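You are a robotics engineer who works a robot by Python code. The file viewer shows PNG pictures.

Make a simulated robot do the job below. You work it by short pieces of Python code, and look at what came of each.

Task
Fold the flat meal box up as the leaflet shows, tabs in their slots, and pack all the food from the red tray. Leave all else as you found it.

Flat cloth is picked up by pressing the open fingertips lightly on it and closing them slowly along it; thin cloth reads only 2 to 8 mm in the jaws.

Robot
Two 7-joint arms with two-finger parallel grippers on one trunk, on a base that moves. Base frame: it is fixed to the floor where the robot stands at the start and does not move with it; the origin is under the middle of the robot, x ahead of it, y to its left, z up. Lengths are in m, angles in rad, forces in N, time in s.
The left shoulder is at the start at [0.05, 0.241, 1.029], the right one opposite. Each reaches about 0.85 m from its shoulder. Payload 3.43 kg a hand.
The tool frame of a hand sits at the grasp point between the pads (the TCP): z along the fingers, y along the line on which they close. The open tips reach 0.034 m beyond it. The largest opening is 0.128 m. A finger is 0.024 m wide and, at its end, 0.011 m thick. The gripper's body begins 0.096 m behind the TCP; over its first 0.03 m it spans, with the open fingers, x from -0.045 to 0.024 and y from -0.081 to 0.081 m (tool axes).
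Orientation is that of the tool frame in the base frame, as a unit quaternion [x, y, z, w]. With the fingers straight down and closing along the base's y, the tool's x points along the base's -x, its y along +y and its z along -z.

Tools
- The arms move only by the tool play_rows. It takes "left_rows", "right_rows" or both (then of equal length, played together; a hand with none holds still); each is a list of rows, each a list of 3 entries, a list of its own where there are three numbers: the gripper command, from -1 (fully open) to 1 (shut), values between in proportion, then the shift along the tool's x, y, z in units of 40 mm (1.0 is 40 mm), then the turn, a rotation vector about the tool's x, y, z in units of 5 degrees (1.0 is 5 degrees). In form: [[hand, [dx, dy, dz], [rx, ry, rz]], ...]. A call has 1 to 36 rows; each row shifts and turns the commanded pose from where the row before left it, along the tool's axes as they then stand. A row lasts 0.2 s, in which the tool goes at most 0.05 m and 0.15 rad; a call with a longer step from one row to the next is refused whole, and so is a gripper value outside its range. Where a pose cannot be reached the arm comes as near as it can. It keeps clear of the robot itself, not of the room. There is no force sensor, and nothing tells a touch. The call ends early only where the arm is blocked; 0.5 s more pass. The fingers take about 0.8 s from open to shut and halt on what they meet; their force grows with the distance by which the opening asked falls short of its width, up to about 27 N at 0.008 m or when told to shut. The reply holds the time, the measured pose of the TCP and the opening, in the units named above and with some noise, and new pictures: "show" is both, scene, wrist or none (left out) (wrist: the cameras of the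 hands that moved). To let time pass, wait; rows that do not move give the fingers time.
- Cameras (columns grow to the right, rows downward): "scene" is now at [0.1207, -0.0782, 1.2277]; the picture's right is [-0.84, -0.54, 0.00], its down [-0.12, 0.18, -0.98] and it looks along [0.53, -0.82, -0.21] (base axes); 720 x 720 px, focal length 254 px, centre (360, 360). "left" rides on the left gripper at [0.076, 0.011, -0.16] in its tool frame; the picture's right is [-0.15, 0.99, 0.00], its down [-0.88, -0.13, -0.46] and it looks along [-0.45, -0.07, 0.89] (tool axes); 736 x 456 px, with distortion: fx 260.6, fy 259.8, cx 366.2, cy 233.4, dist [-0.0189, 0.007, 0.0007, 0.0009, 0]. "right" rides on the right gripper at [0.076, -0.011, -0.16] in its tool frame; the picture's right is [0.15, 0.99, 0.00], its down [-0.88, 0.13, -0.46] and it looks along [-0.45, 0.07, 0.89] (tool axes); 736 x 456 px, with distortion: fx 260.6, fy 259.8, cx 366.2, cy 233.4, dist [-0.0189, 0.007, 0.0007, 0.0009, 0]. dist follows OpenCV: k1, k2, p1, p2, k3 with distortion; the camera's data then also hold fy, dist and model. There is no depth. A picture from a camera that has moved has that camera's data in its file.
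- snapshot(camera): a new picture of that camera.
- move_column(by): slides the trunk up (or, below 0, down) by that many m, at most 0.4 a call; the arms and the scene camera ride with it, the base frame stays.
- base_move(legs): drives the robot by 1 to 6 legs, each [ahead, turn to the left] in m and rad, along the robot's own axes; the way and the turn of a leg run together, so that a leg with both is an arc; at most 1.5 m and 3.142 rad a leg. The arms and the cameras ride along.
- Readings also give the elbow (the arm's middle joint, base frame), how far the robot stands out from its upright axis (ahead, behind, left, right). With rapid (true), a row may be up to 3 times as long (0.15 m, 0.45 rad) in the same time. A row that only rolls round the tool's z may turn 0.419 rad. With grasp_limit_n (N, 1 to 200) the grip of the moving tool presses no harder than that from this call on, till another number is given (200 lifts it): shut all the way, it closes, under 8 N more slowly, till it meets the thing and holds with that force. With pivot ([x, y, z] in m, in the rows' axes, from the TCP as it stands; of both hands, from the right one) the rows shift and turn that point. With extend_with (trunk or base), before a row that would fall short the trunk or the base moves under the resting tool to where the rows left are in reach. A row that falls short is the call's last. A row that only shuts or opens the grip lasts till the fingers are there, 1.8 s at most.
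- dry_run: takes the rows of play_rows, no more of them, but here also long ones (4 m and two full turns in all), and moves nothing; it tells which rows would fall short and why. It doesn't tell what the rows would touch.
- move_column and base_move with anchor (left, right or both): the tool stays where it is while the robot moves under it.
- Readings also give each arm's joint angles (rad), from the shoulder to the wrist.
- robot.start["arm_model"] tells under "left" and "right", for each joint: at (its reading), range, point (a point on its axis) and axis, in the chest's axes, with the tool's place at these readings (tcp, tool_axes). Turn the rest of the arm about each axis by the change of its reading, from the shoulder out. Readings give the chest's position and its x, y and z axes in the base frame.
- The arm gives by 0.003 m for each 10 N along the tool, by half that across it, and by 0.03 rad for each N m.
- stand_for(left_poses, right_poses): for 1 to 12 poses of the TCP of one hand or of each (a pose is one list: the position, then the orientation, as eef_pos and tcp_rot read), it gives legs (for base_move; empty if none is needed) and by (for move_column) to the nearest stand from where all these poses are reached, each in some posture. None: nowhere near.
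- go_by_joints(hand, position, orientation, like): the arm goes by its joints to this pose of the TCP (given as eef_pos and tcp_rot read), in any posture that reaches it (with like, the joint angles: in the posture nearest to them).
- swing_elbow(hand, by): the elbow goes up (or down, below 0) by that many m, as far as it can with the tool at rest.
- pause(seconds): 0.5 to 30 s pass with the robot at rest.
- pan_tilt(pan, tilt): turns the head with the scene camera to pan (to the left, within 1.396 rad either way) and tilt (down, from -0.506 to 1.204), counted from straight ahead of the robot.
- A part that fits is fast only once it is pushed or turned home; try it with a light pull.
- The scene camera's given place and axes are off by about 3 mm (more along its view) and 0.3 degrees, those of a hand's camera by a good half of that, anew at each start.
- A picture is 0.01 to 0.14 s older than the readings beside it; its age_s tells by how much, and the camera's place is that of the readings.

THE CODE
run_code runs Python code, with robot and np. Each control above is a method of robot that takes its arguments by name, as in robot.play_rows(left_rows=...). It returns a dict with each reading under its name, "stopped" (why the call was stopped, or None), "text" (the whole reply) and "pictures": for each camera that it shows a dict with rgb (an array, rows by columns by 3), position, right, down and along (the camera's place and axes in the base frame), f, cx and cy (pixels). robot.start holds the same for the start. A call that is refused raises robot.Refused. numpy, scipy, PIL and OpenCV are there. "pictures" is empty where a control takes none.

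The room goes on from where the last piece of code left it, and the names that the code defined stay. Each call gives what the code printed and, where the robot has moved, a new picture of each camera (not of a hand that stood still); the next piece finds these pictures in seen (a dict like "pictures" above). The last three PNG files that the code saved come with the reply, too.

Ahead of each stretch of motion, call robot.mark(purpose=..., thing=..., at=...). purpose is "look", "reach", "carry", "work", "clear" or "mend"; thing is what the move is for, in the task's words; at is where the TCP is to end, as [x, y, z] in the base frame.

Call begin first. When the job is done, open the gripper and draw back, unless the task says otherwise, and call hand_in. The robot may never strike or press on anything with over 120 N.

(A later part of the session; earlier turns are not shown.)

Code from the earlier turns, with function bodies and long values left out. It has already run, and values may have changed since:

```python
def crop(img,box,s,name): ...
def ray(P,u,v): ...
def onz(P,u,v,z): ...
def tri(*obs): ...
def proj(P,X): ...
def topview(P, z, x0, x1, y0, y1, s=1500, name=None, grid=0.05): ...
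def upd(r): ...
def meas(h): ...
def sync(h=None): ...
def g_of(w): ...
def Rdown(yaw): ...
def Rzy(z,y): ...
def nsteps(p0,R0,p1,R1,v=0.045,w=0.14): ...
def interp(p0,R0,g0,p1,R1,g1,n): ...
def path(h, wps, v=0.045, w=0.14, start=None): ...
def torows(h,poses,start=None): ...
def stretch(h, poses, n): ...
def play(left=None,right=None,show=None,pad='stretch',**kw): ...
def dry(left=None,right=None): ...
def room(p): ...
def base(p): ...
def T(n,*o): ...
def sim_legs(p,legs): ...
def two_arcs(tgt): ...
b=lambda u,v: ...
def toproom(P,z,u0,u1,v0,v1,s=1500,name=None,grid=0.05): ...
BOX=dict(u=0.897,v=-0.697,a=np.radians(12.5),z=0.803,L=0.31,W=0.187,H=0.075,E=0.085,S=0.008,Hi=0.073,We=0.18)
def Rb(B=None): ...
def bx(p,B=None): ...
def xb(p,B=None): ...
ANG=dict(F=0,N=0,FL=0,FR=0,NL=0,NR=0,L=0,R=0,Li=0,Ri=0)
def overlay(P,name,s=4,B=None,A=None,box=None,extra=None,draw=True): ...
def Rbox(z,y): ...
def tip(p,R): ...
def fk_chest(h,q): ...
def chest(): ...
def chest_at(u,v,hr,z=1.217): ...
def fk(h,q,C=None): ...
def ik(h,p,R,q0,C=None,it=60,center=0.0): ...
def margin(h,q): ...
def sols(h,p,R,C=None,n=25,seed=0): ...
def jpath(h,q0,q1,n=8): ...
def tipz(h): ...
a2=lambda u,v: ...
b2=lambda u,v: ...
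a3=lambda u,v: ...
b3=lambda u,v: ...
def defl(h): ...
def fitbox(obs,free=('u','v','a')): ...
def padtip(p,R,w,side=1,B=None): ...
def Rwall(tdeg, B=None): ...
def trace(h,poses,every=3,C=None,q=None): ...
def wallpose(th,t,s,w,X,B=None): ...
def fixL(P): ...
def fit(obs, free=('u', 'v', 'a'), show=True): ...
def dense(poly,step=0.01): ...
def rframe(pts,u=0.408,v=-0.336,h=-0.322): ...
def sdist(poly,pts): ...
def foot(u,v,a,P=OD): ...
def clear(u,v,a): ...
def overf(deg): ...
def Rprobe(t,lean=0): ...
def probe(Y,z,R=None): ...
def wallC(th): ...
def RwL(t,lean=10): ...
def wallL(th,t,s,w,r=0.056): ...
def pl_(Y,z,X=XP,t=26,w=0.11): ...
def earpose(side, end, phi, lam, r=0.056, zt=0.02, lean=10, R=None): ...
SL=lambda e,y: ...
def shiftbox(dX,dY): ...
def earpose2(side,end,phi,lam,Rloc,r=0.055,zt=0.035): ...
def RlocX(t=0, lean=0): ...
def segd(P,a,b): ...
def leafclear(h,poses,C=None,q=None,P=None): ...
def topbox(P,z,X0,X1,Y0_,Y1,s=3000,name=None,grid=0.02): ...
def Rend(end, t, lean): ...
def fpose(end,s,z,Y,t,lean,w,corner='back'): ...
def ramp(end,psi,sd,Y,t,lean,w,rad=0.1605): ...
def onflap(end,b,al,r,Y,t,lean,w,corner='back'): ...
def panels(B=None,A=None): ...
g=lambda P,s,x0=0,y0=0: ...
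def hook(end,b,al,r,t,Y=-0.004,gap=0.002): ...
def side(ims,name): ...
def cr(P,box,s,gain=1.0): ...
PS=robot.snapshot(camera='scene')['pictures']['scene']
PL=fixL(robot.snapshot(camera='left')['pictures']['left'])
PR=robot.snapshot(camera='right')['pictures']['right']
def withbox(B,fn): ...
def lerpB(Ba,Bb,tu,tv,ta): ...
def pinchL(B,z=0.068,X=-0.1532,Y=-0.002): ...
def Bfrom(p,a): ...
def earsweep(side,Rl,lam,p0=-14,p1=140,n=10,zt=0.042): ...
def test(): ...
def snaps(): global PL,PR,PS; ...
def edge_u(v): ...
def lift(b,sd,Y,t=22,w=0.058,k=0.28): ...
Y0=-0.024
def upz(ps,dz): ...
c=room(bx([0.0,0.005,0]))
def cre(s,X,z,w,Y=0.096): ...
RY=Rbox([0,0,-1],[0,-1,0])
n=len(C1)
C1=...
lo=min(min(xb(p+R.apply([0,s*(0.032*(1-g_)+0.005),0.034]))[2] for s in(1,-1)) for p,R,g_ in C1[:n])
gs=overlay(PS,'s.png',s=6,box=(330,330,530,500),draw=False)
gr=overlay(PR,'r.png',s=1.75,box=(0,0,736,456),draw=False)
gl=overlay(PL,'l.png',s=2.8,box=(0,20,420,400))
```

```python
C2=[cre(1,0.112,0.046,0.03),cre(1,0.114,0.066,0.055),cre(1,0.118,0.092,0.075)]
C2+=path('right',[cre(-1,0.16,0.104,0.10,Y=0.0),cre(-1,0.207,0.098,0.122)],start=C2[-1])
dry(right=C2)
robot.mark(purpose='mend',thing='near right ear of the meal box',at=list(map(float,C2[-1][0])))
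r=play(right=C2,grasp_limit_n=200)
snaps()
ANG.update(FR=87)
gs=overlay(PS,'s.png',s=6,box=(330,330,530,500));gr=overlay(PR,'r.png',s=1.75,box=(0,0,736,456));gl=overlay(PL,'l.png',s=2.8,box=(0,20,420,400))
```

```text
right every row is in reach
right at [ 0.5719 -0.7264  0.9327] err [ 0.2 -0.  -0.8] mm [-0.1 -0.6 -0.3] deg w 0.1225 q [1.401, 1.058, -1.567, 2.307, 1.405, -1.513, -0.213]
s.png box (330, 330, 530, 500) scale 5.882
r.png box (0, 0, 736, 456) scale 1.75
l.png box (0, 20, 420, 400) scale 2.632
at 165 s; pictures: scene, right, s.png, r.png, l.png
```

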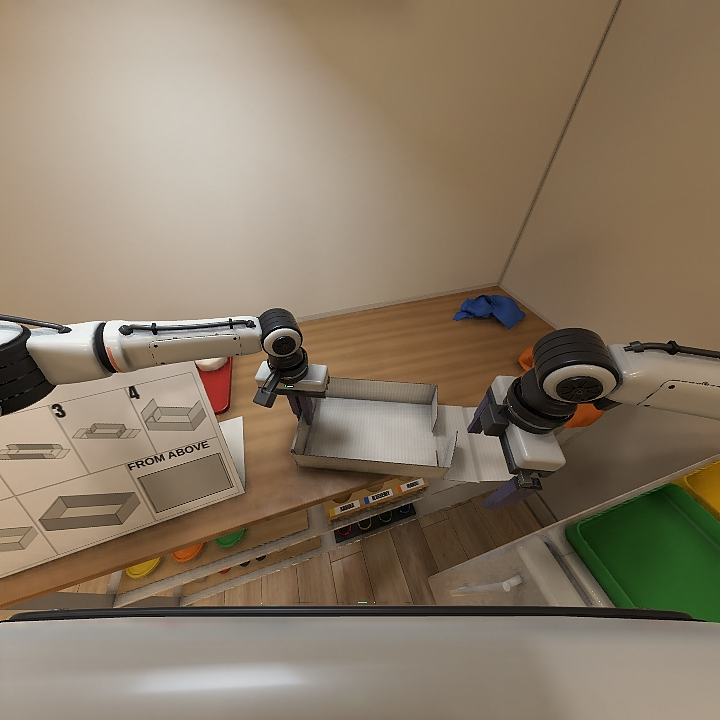

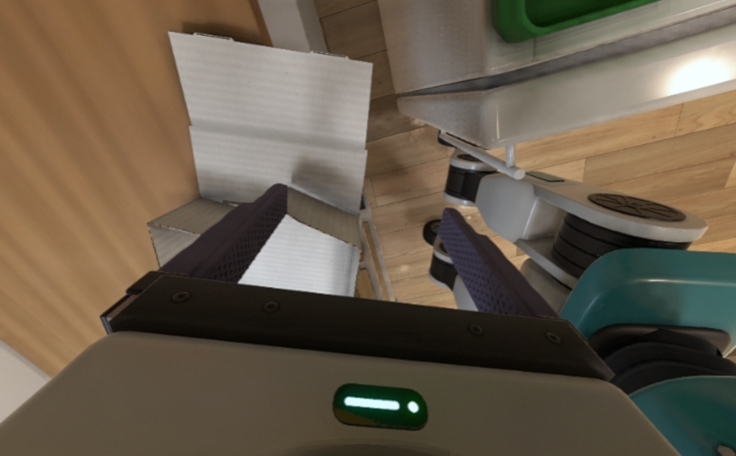

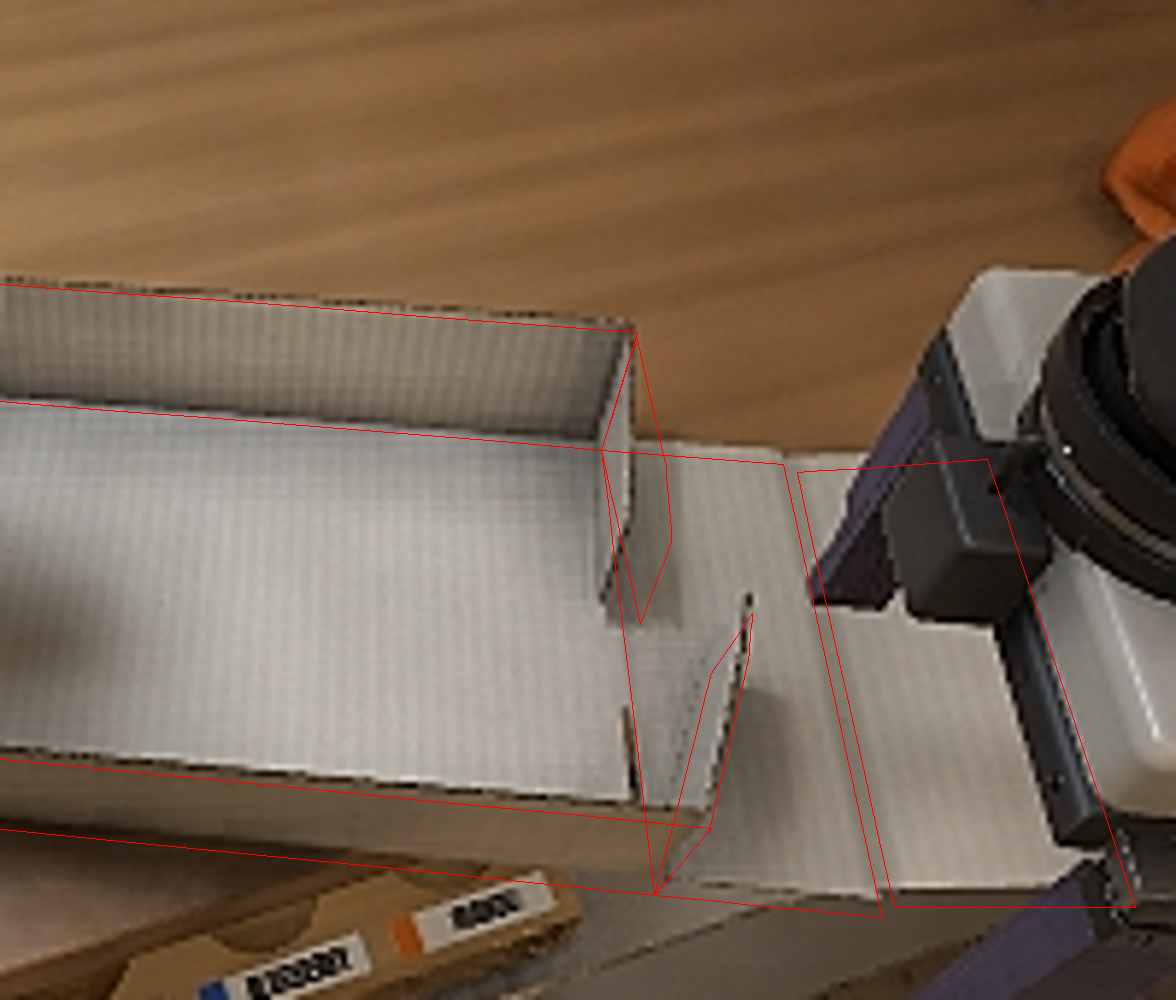

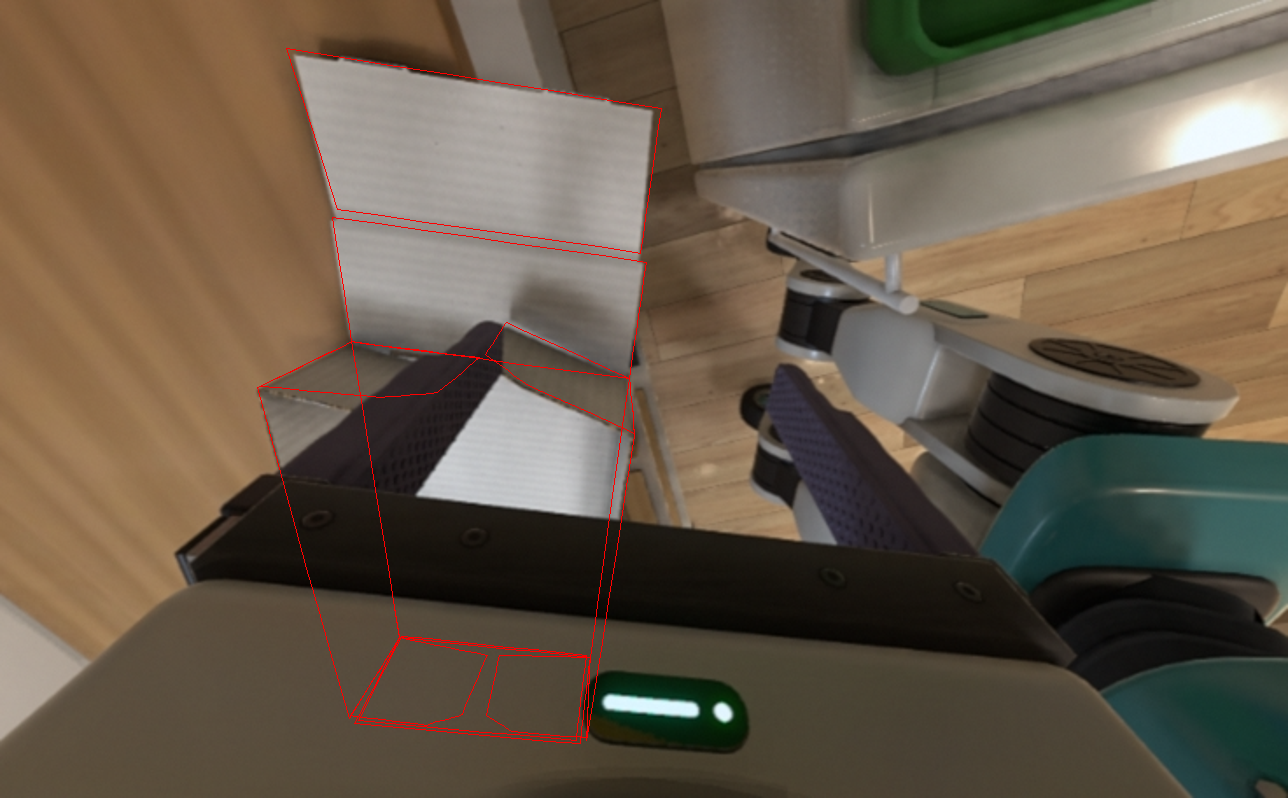

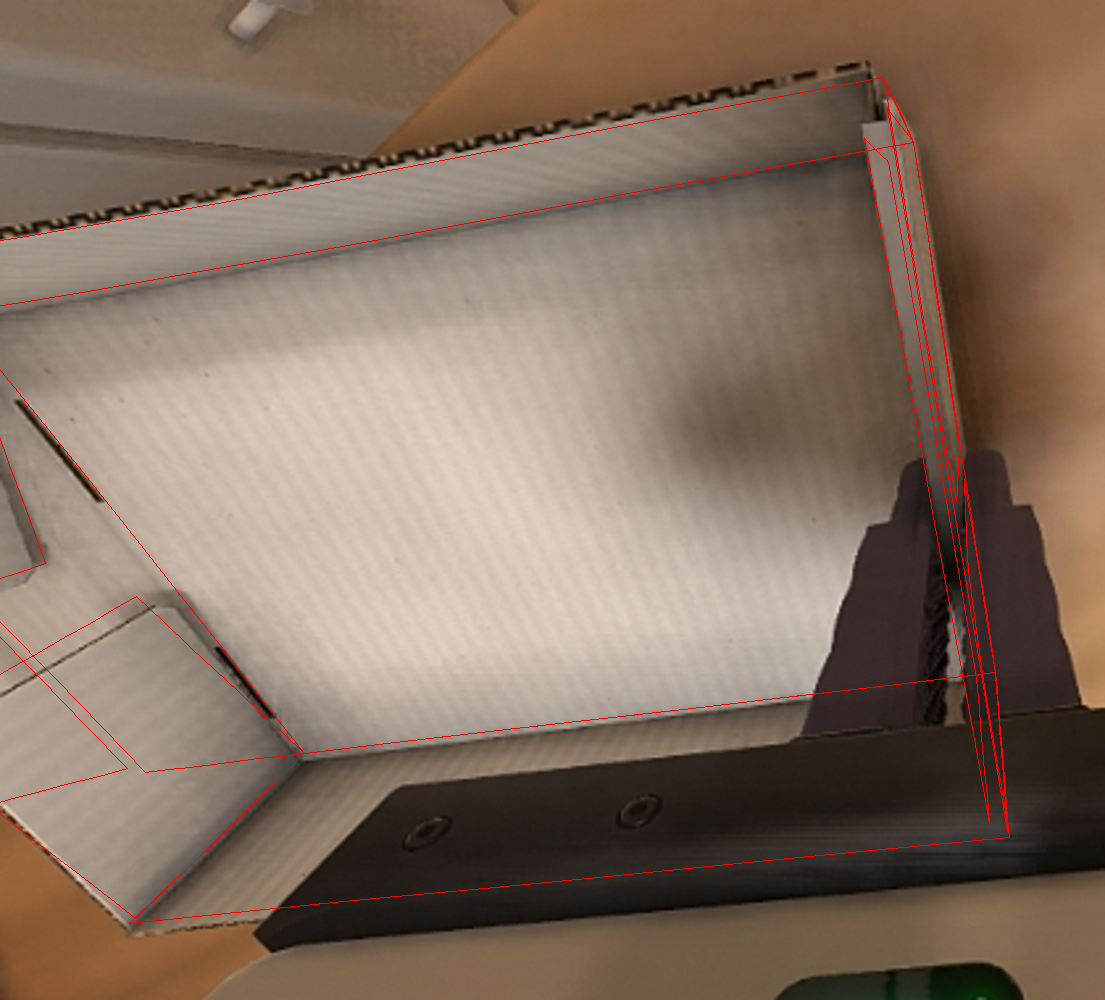

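```python
C3=path('right',[cre(-1,0.207,0.044,0.122)+(0.03,)])
C3+=[cre(-1,0.18,0.044,0.122),cre(-1,0.15,0.044,0.116),cre(-1,0.125,0.044,0.102),cre(-1,0.112,0.044,0.08),cre(-1,0.112,0.044,0.05),cre(-1,0.112,0.044,0.015),cre(-1,0.112,0.044,0.015),cre(-1,0.112,0.044,0.015)]
C4=[cre(-1,0.112,0.046,0.034),cre(-1,0.114,0.066,0.058),cre(-1,0.118,0.098,0.058)]
pre=fpose(1,0.1605+0.008,0.045,Y0,22,0,0.058)
T_=path('right',[pre],start=C4[-1],w=0.145);n=len(T_)
T_=[(p+[0,0,0.035*np.sin(np.pi*(i+1)/n)],R,g_) for i,(p,R,g_) in enumerate(T_)]
for p,R,g_ in T_:
    w=0.064*(1-g_);print([xb(p+R.apply([0,s*(w/2+0.005),0.034])) for s in(1,-1)])
dry(right=C3+C4+T_)
robot.mark(purpose='mend',thing='near right ear of the meal box, creased so it stays in',at=list(map(float,C3[-1][0])))
r=play(right=C3+C4)
robot.mark(purpose='reach',thing='right end flap of the meal box',at=list(map(float,T_[-1][0])))
r=play(right=T_)
snaps()
ANG.update(FR=96,NR=90)
gs=overlay(PS,'s.png',s=6,box=(370,360,570,510));gr=overlay(PR,'r.png',s=3.5,box=(340,80,700,340));gl=overlay(PL,'l.png',s=2.8,box=(0,20,420,400))
```

```text
[array([ 0.134 , -0.1245,  0.1021]), array([ 0.1427, -0.0571,  0.1003])]
[array([ 0.15  , -0.1183,  0.1057]), array([ 0.1673, -0.0526,  0.1019])]
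[array([ 0.1661, -0.1114,  0.1083]), array([ 0.1916, -0.0486,  0.1023])]
[array([ 0.1824, -0.1038,  0.1093]), array([ 0.2156, -0.045 ,  0.101 ])]
[array([ 0.199 , -0.0955,  0.1082]), array([ 0.2392, -0.0417,  0.0977])]
[array([ 0.216 , -0.0867,  0.105 ]), array([ 0.2624, -0.0387,  0.092 ])]
[array([ 0.2334, -0.0772,  0.0993]), array([ 0.2852, -0.036 ,  0.084 ])]
[array([ 0.2513, -0.0673,  0.0914]), array([ 0.3076, -0.0335,  0.0738])]
[array([ 0.2697, -0.0569,  0.0813]), array([ 0.3294, -0.0311,  0.0615])]
[array([ 0.2888, -0.0462,  0.0696]), array([ 0.3508, -0.0287,  0.0477])]
[array([ 0.3086, -0.0352,  0.0565]), array([ 0.3717, -0.0264,  0.0327])]
[array([ 0.3291, -0.024 ,  0.0428]), array([ 0.3921, -0.024 ,  0.0173])]
right every row is in reach
right at [ 0.6178 -0.65    0.9335] err [ 0.6 -0.1  0. ] mm [-0.1 -0.5 -0.1] deg w 0.0581 q [1.384, 0.721, -1.539, 2.201, 1.398, -1.58, 0.005]
right at [ 0.5477 -0.9046  0.8624] err [-0.9  1.5 -0.6] mm [ 0.1 -0.2 -0.1] deg w 0.0581 q [1.086, 1.445, -1.468, 1.726, 1.848, -1.084, 0.234]
s.png box (370, 360, 570, 510) scale 6
r.png box (340, 80, 700, 340) scale 3.5
l.png box (0, 20, 420, 400) scale 2.632
at 173 s; pictures: scene, right, s.png, r.png, l.png
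```

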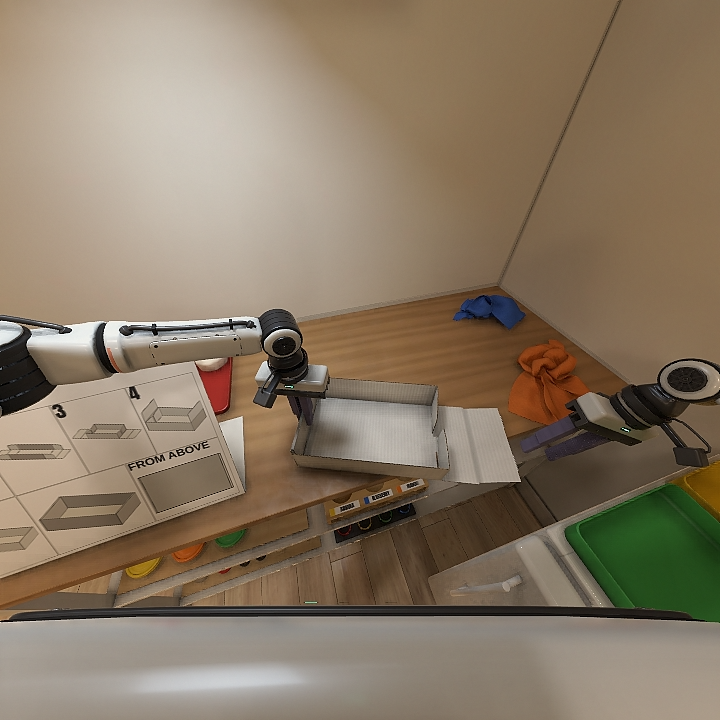

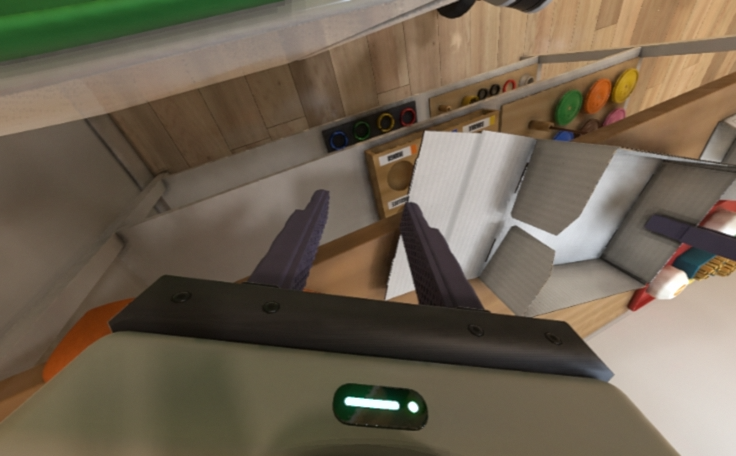

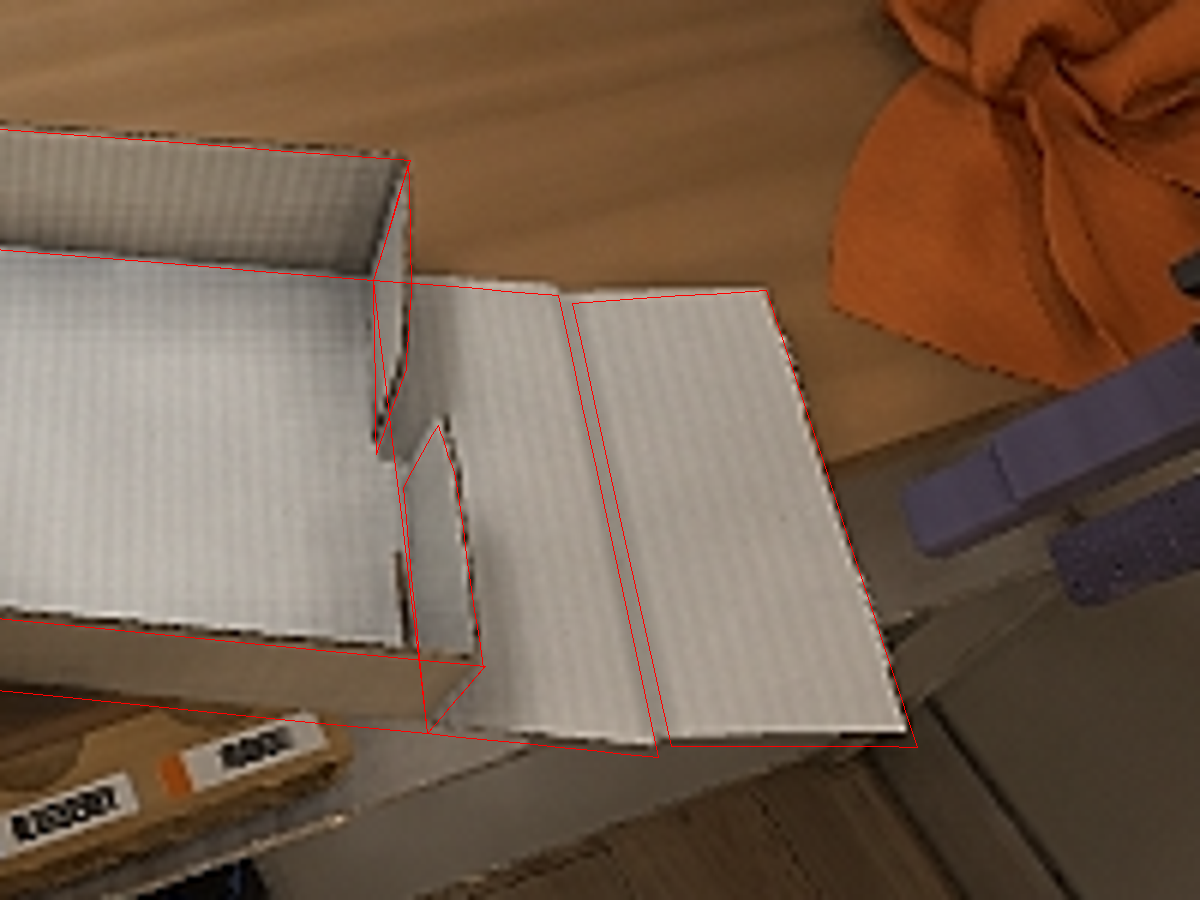

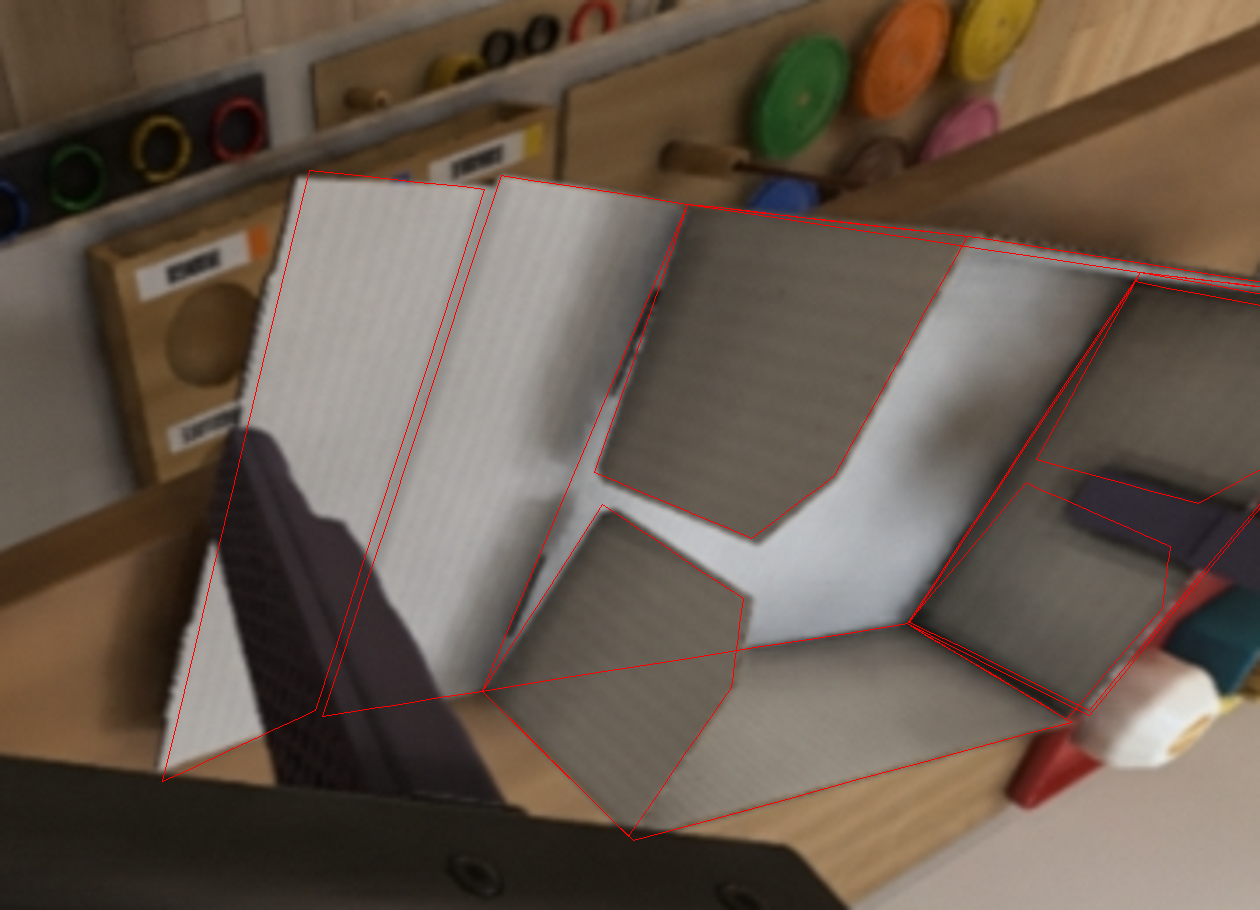

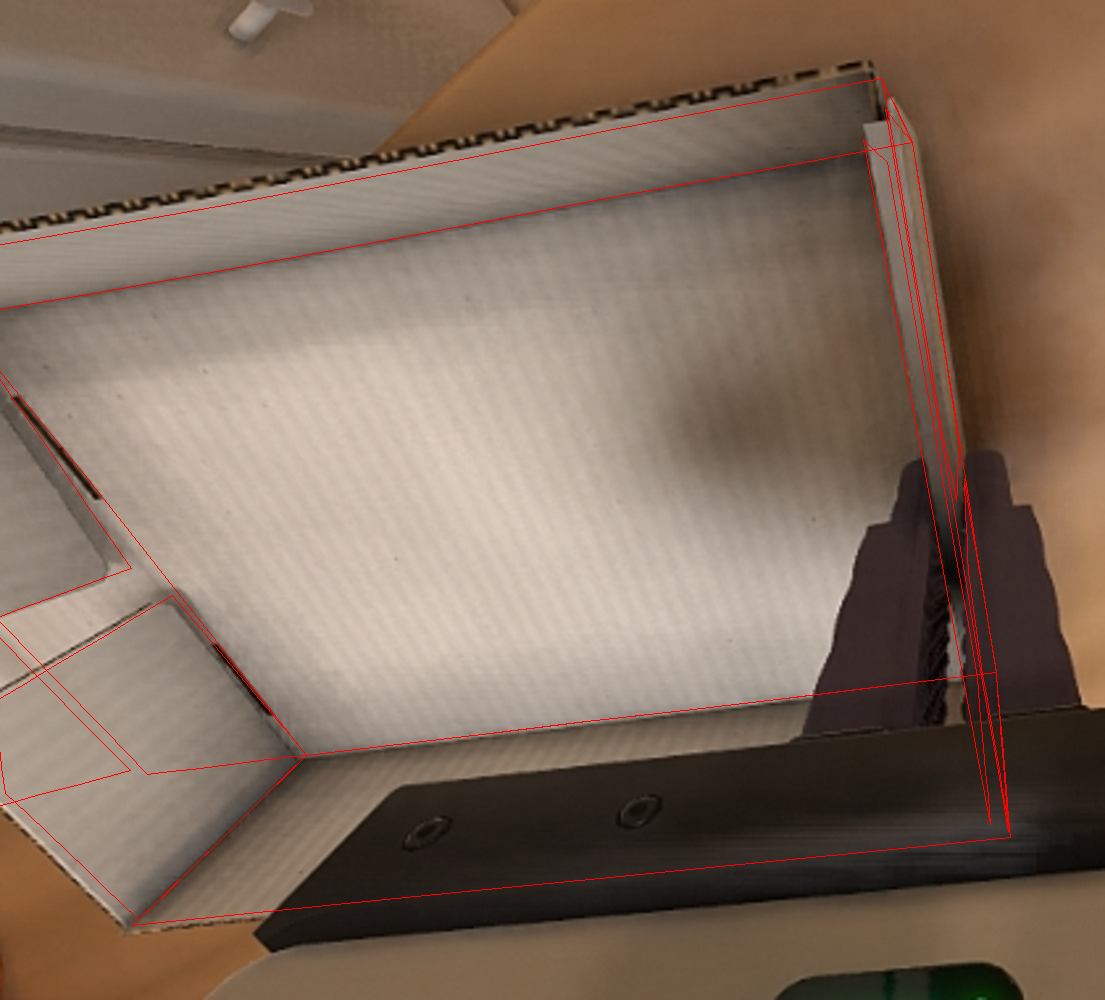

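```python
def lift2(b,al,sd,Y,t,w=0.058):
    bb=np.radians(b);c=bb+np.radians(al);T=0.08*np.array([np.cos(bb),np.sin(bb)])+0.080*np.array([np.cos(c),np.sin(c)])+0.002*np.array([np.sin(c),-np.cos(c)])
    tt=np.radians(t);return fpose(1,T[0]-sd*np.sin(tt),T[1]-sd*np.cos(tt),Y,t,0,w)
Y1=-0.018
A=[fpose(1,0.167,0.022,-0.021,26,0,0.058),fpose(1,0.163,0.001,Y1,30,0,0.058),fpose(1,0.151,0.002,Y1,30,0,0.058)]
A+=upz([lift2(4,16,0.021,Y1,30),lift2(12,19,0.022,Y1+0.002,30),lift2(22,22,0.023,Y1+0.004,30),lift2(32,25,0.024,Y1+0.007,30)],0.002)
A+=upz([onflap(1,b,al,r_,Y,t,0,0.058) for b,al,r_,Y,t in((43,26,.055,-0.008,28),(54,28,.055,-0.006,26),(65,30,.055,-0.004,24),(75,32,.055,-0.003,22),(83,36,.055,-0.002,21),(86,46,.055,-0.001,19),(87,58,.055,0,17),(87,71,.054,0,14),(87,84,.054,0,12))],0.003)
for p,R,g_ in A:
    w=0.064*(1-g_);c=[room(p+R.apply([x,w/2+0.011,0.034])) for x in(-.012,.012)]
    print(xb(p+R.apply([0,w/2+0.011,0.034])),'outer',xb(p+R.apply([0,-w/2,0.034])),'edge clr',round(min(edge_u(k[1])-k[0] for k in c),3),'cam',room(p+R.apply([0.1,-0.011,-0.16])).round(3))
dry(right=A)
robot.mark(purpose='work',thing='right end wall and inner wall of the meal box',at=list(map(float,A[-1][0])))
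r=play(right=A)
snaps()
ANG.update(FR=96,NR=90,R=87,Ri=84)
gs=overlay(PS,'s.png',s=6,box=(330,330,530,500));gr=overlay(PR,'r.png',s=1.75,box=(0,0,736,456));gl=overlay(PL,'l.png',s=2.8,box=(0,20,420,400))
```

```text
[ 0.322 -0.021  0.022] outer [ 0.384  -0.021  -0.0082] edge clr 0.025 cam [ 0.528 -0.87   0.976]
[ 0.318 -0.018  0.001] outer [ 0.3778 -0.018  -0.0335] edge clr 0.02 cam [ 0.528 -0.877  0.945]
[ 0.306 -0.018  0.002] outer [ 0.3658 -0.018  -0.0325] edge clr 0.016 cam [ 0.533 -0.866  0.946]
[ 0.3002 -0.018   0.0149] outer [ 0.3599 -0.018  -0.0196] edge clr 0.013 cam [ 0.535 -0.861  0.959]
[ 0.2919 -0.016   0.0391] outer [ 0.3516 -0.016   0.0046] edge clr 0.008 cam [ 0.541 -0.854  0.983]
[ 0.2766 -0.014   0.0662] outer [ 0.3364 -0.014   0.0317] edge clr 0.001 cam [ 0.549 -0.841  1.01 ]
[ 0.2561 -0.011   0.0896] outer [ 0.3158 -0.011   0.0551] edge clr -0.01 cam [ 0.56  -0.824  1.034]
[ 0.2351 -0.008   0.1082] outer [ 0.296  -0.008   0.0758] edge clr -0.021 cam [ 0.573 -0.801  1.057]
[ 0.2117 -0.006   0.1219] outer [ 0.2737 -0.006   0.0917] edge clr -0.032 cam [ 0.587 -0.776  1.075]
[ 0.186  -0.004   0.1305] outer [ 0.249  -0.004   0.1024] edge clr -0.043 cam [ 0.601 -0.748  1.088]
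[ 0.1615 -0.003   0.1335] outer [ 0.2255 -0.003   0.1076] edge clr -0.053 cam [ 0.614 -0.721  1.096]
[ 0.1398 -0.002   0.1315] outer [ 0.2043 -0.002   0.1068] edge clr -0.063 cam [ 0.625 -0.699  1.096]
[ 0.1253 -0.001   0.125 ] outer [ 0.1905 -0.001   0.1026] edge clr -0.069 cam [ 0.635 -0.681  1.093]
[0.1153 0.     0.1161] outer [ 0.1813 -0.      0.0959] edge clr -0.074 cam [ 0.642 -0.667  1.088]
[ 0.1099 -0.      0.105 ] outer [ 0.1768 -0.      0.0883] edge clr -0.076 cam [ 0.648 -0.654  1.082]
[ 0.1062 -0.      0.0933] outer [ 0.1737 -0.      0.079 ] edge clr -0.077 cam [ 0.652 -0.645  1.074]
right every row is in reach
right at [ 0.6831 -0.7279  0.9196] err [ 0.9  0.6 -0.2] mm [ 0.3 -0.4 -0.3] deg w 0.0579 q [1.358, 0.904, -1.524, 1.925, 1.496, -1.307, 1.112]
s.png box (330, 330, 530, 500) scale 5.882
r.png box (0, 0, 736, 456) scale 1.75
l.png box (0, 20, 420, 400) scale 2.632
at 176 s; pictures: scene, right, s.png, r.png, l.png
```

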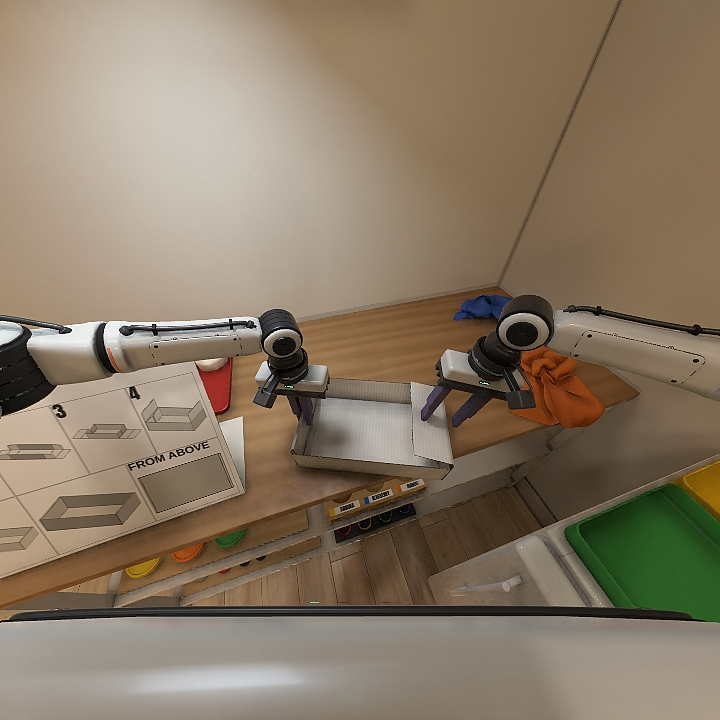

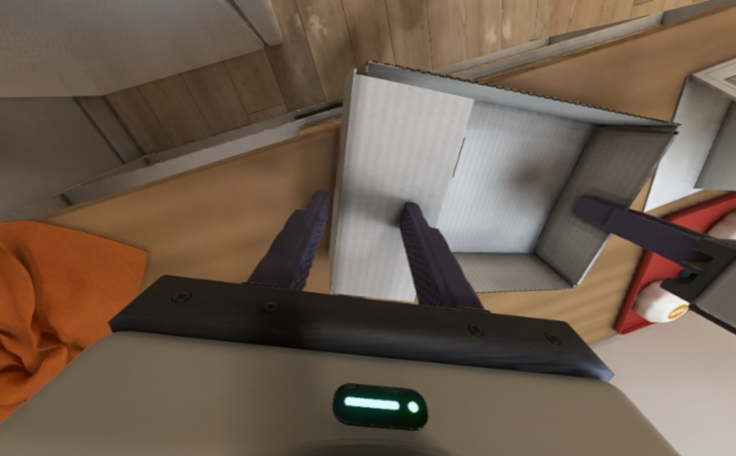

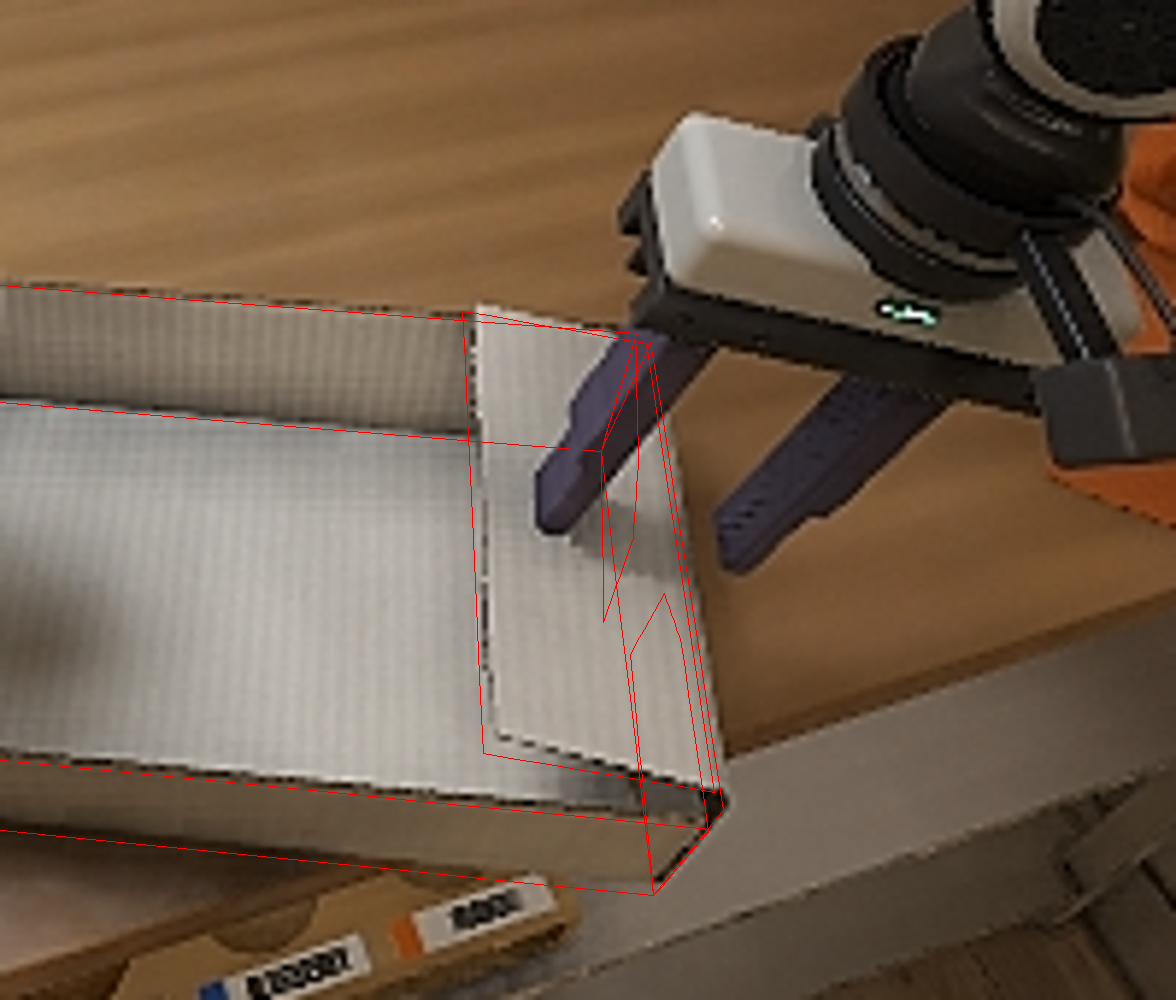

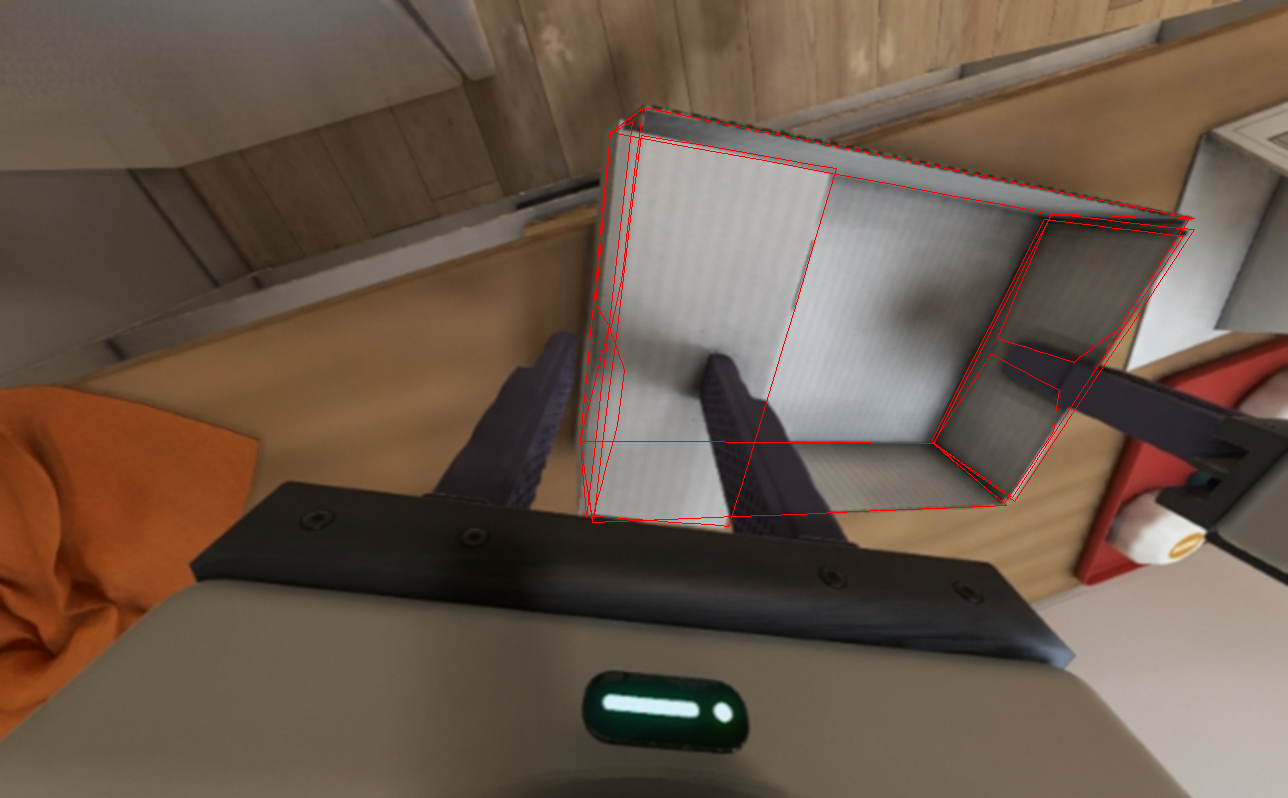

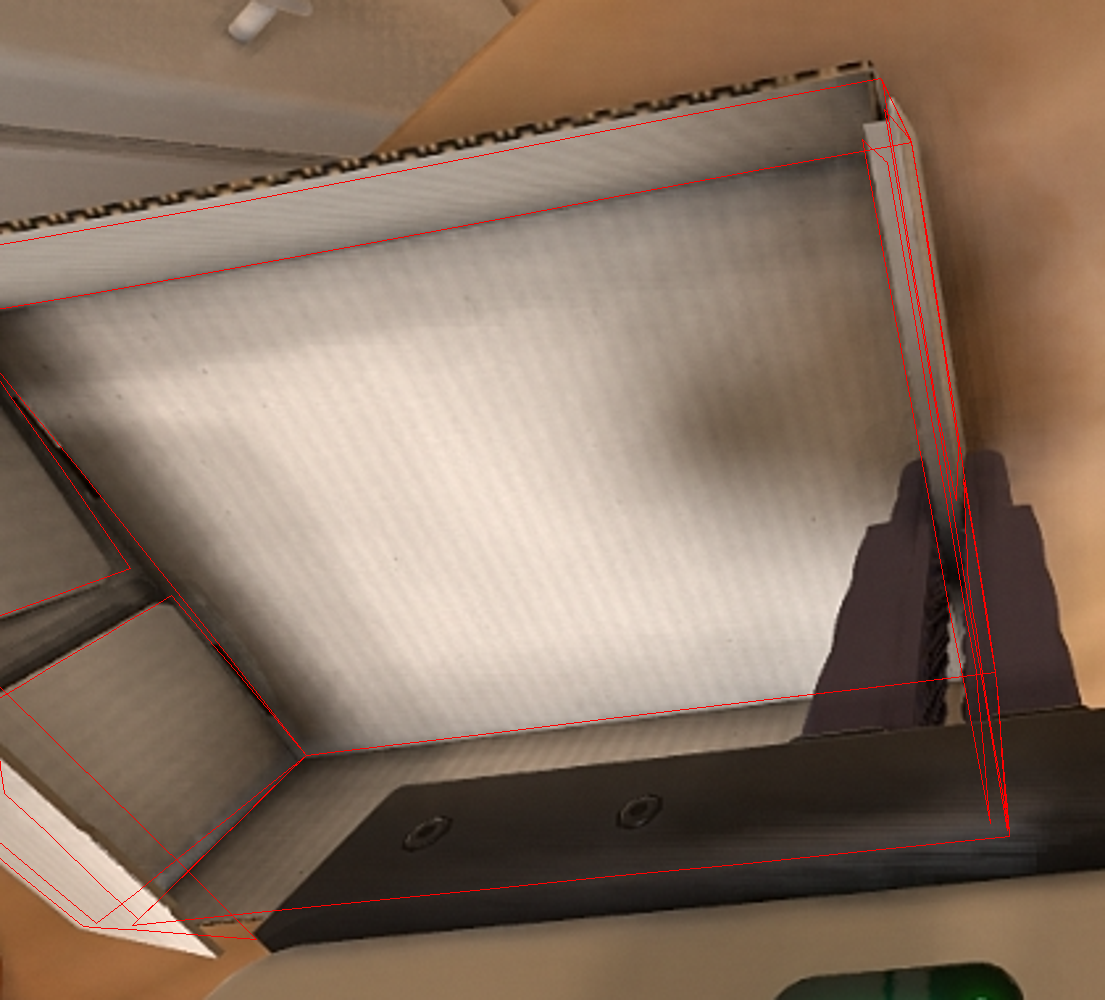

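```python
H=upz([hook(1,86,al,r_,t,Y=0,gap=0.002) for al,r_,t in((96,.045,12),(108,.046,11),(120,.046,9),(132,.046,7),(143,.046,5),(153,.046,3),(162,.046,1),(169,.046,0))],0.002)
Rv=Rb()*RlocX(0)
pf=tip([0.154,0,0.0375],Rv)
H+=[(pf,Rv,g_of(0.004)),(pf,Rv,1.0),(pf,Rv,1.0)]
for p,R,g_ in H:
    w=0.064*(1-g_);print(round(w,4),xb(p+R.apply([0,w/2,0.034])),'outer',xb(p+R.apply([0,-w/2,0.034])))
dry(right=H)
```

```text
0.0497 [ 0.1155 -0.      0.0847] outer [ 0.1641 -0.      0.0744]
0.0495 [ 0.1149 -0.      0.075 ] outer [ 0.1634 -0.      0.0656]
0.0463 [0.1173 0.     0.0657] outer [ 0.1629 -0.      0.0584]
0.0412 [ 0.1216 -0.      0.057 ] outer [ 0.1625 -0.      0.052 ]
0.0353 [ 0.127 -0.     0.05 ] outer [ 0.1621 -0.      0.047 ]
0.0289 [0.133  0.     0.0447] outer [0.1619 0.     0.0432]
0.0225 [0.1392 0.     0.0408] outer [0.1617 0.     0.0404]
0.0172 [ 0.1443 -0.      0.0385] outer [ 0.1616 -0.      0.0385]
0.004 [ 0.152  -0.      0.0375] outer [ 0.156  -0.      0.0375]
0.0 [ 0.154  -0.      0.0375] outer [ 0.154  -0.      0.0375]
0.0 [ 0.154  -0.      0.0375] outer [ 0.154  -0.      0.0375]
right every row is in reach
at 176 s; pictures: scene
```

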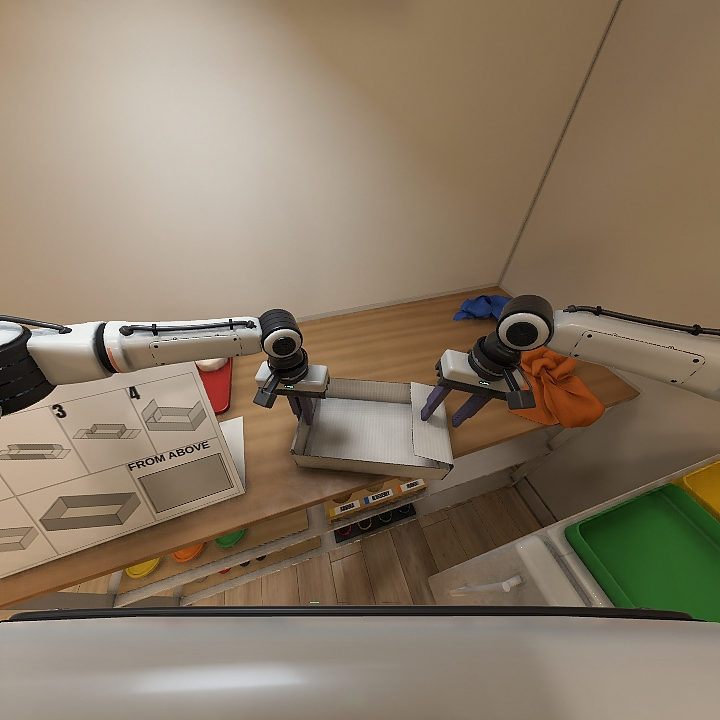

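```python
pf=tip([0.1545,0,0.0378],Rv)
H=H[:8]+[(pf,Rv,g_of(0.003)),(pf,Rv,1.0),(pf,Rv,1.0)]
H[0]=(H[0][0],H[0][1],g_of(0.050));H[1]=(H[1][0],H[1][1],g_of(0.050));H[2]=(H[2][0],H[2][1],g_of(0.0458))
robot.mark(purpose='work',thing='right inner wall of the meal box, tabs into slots',at=list(map(float,pf)))
r=play(right=H)
print(r['text'][:60],'...',r['text'][-100:]);print(xb(meas('right')[0]),xb(meas('left')[0]))
snaps()
ANG.update(FR=90,NR=90,R=90,Ri=179)
gs=overlay(PS,'s.png',s=6,box=(330,330,530,500),draw=False);crop(PR,(250,20,480,300),4,'r.png');side([cr(PL,(0,130,160,400),4,1.6)],'l.png')
```

```text
right at [ 0.6835 -0.7283  0.8749] err [2.4 2.  1.6] mm [ 0.8 -0.5  0.1] deg w 0.0145 q [1.351, 0.749, -1.637, 1.838, 1.361, -1.393, 1.21]
t: 179.0
left_eef_pos: [0.8373, -0.4671, 0.8674]
left_tcp_ro ... 59, -0.4235, 0.0008], [0.4235, 0.9059, 0.0], [-0.0007, 0.0004, 1.0]]
head pan, tilt: [-0.002, 0.799]
[0.1515 0.001  0.0734] [-0.1516 -0.0003  0.0659]
s.png box (330, 330, 530, 500) scale 5.882
at 179 s; pictures: scene, right, s.png, r.png, l.png
```

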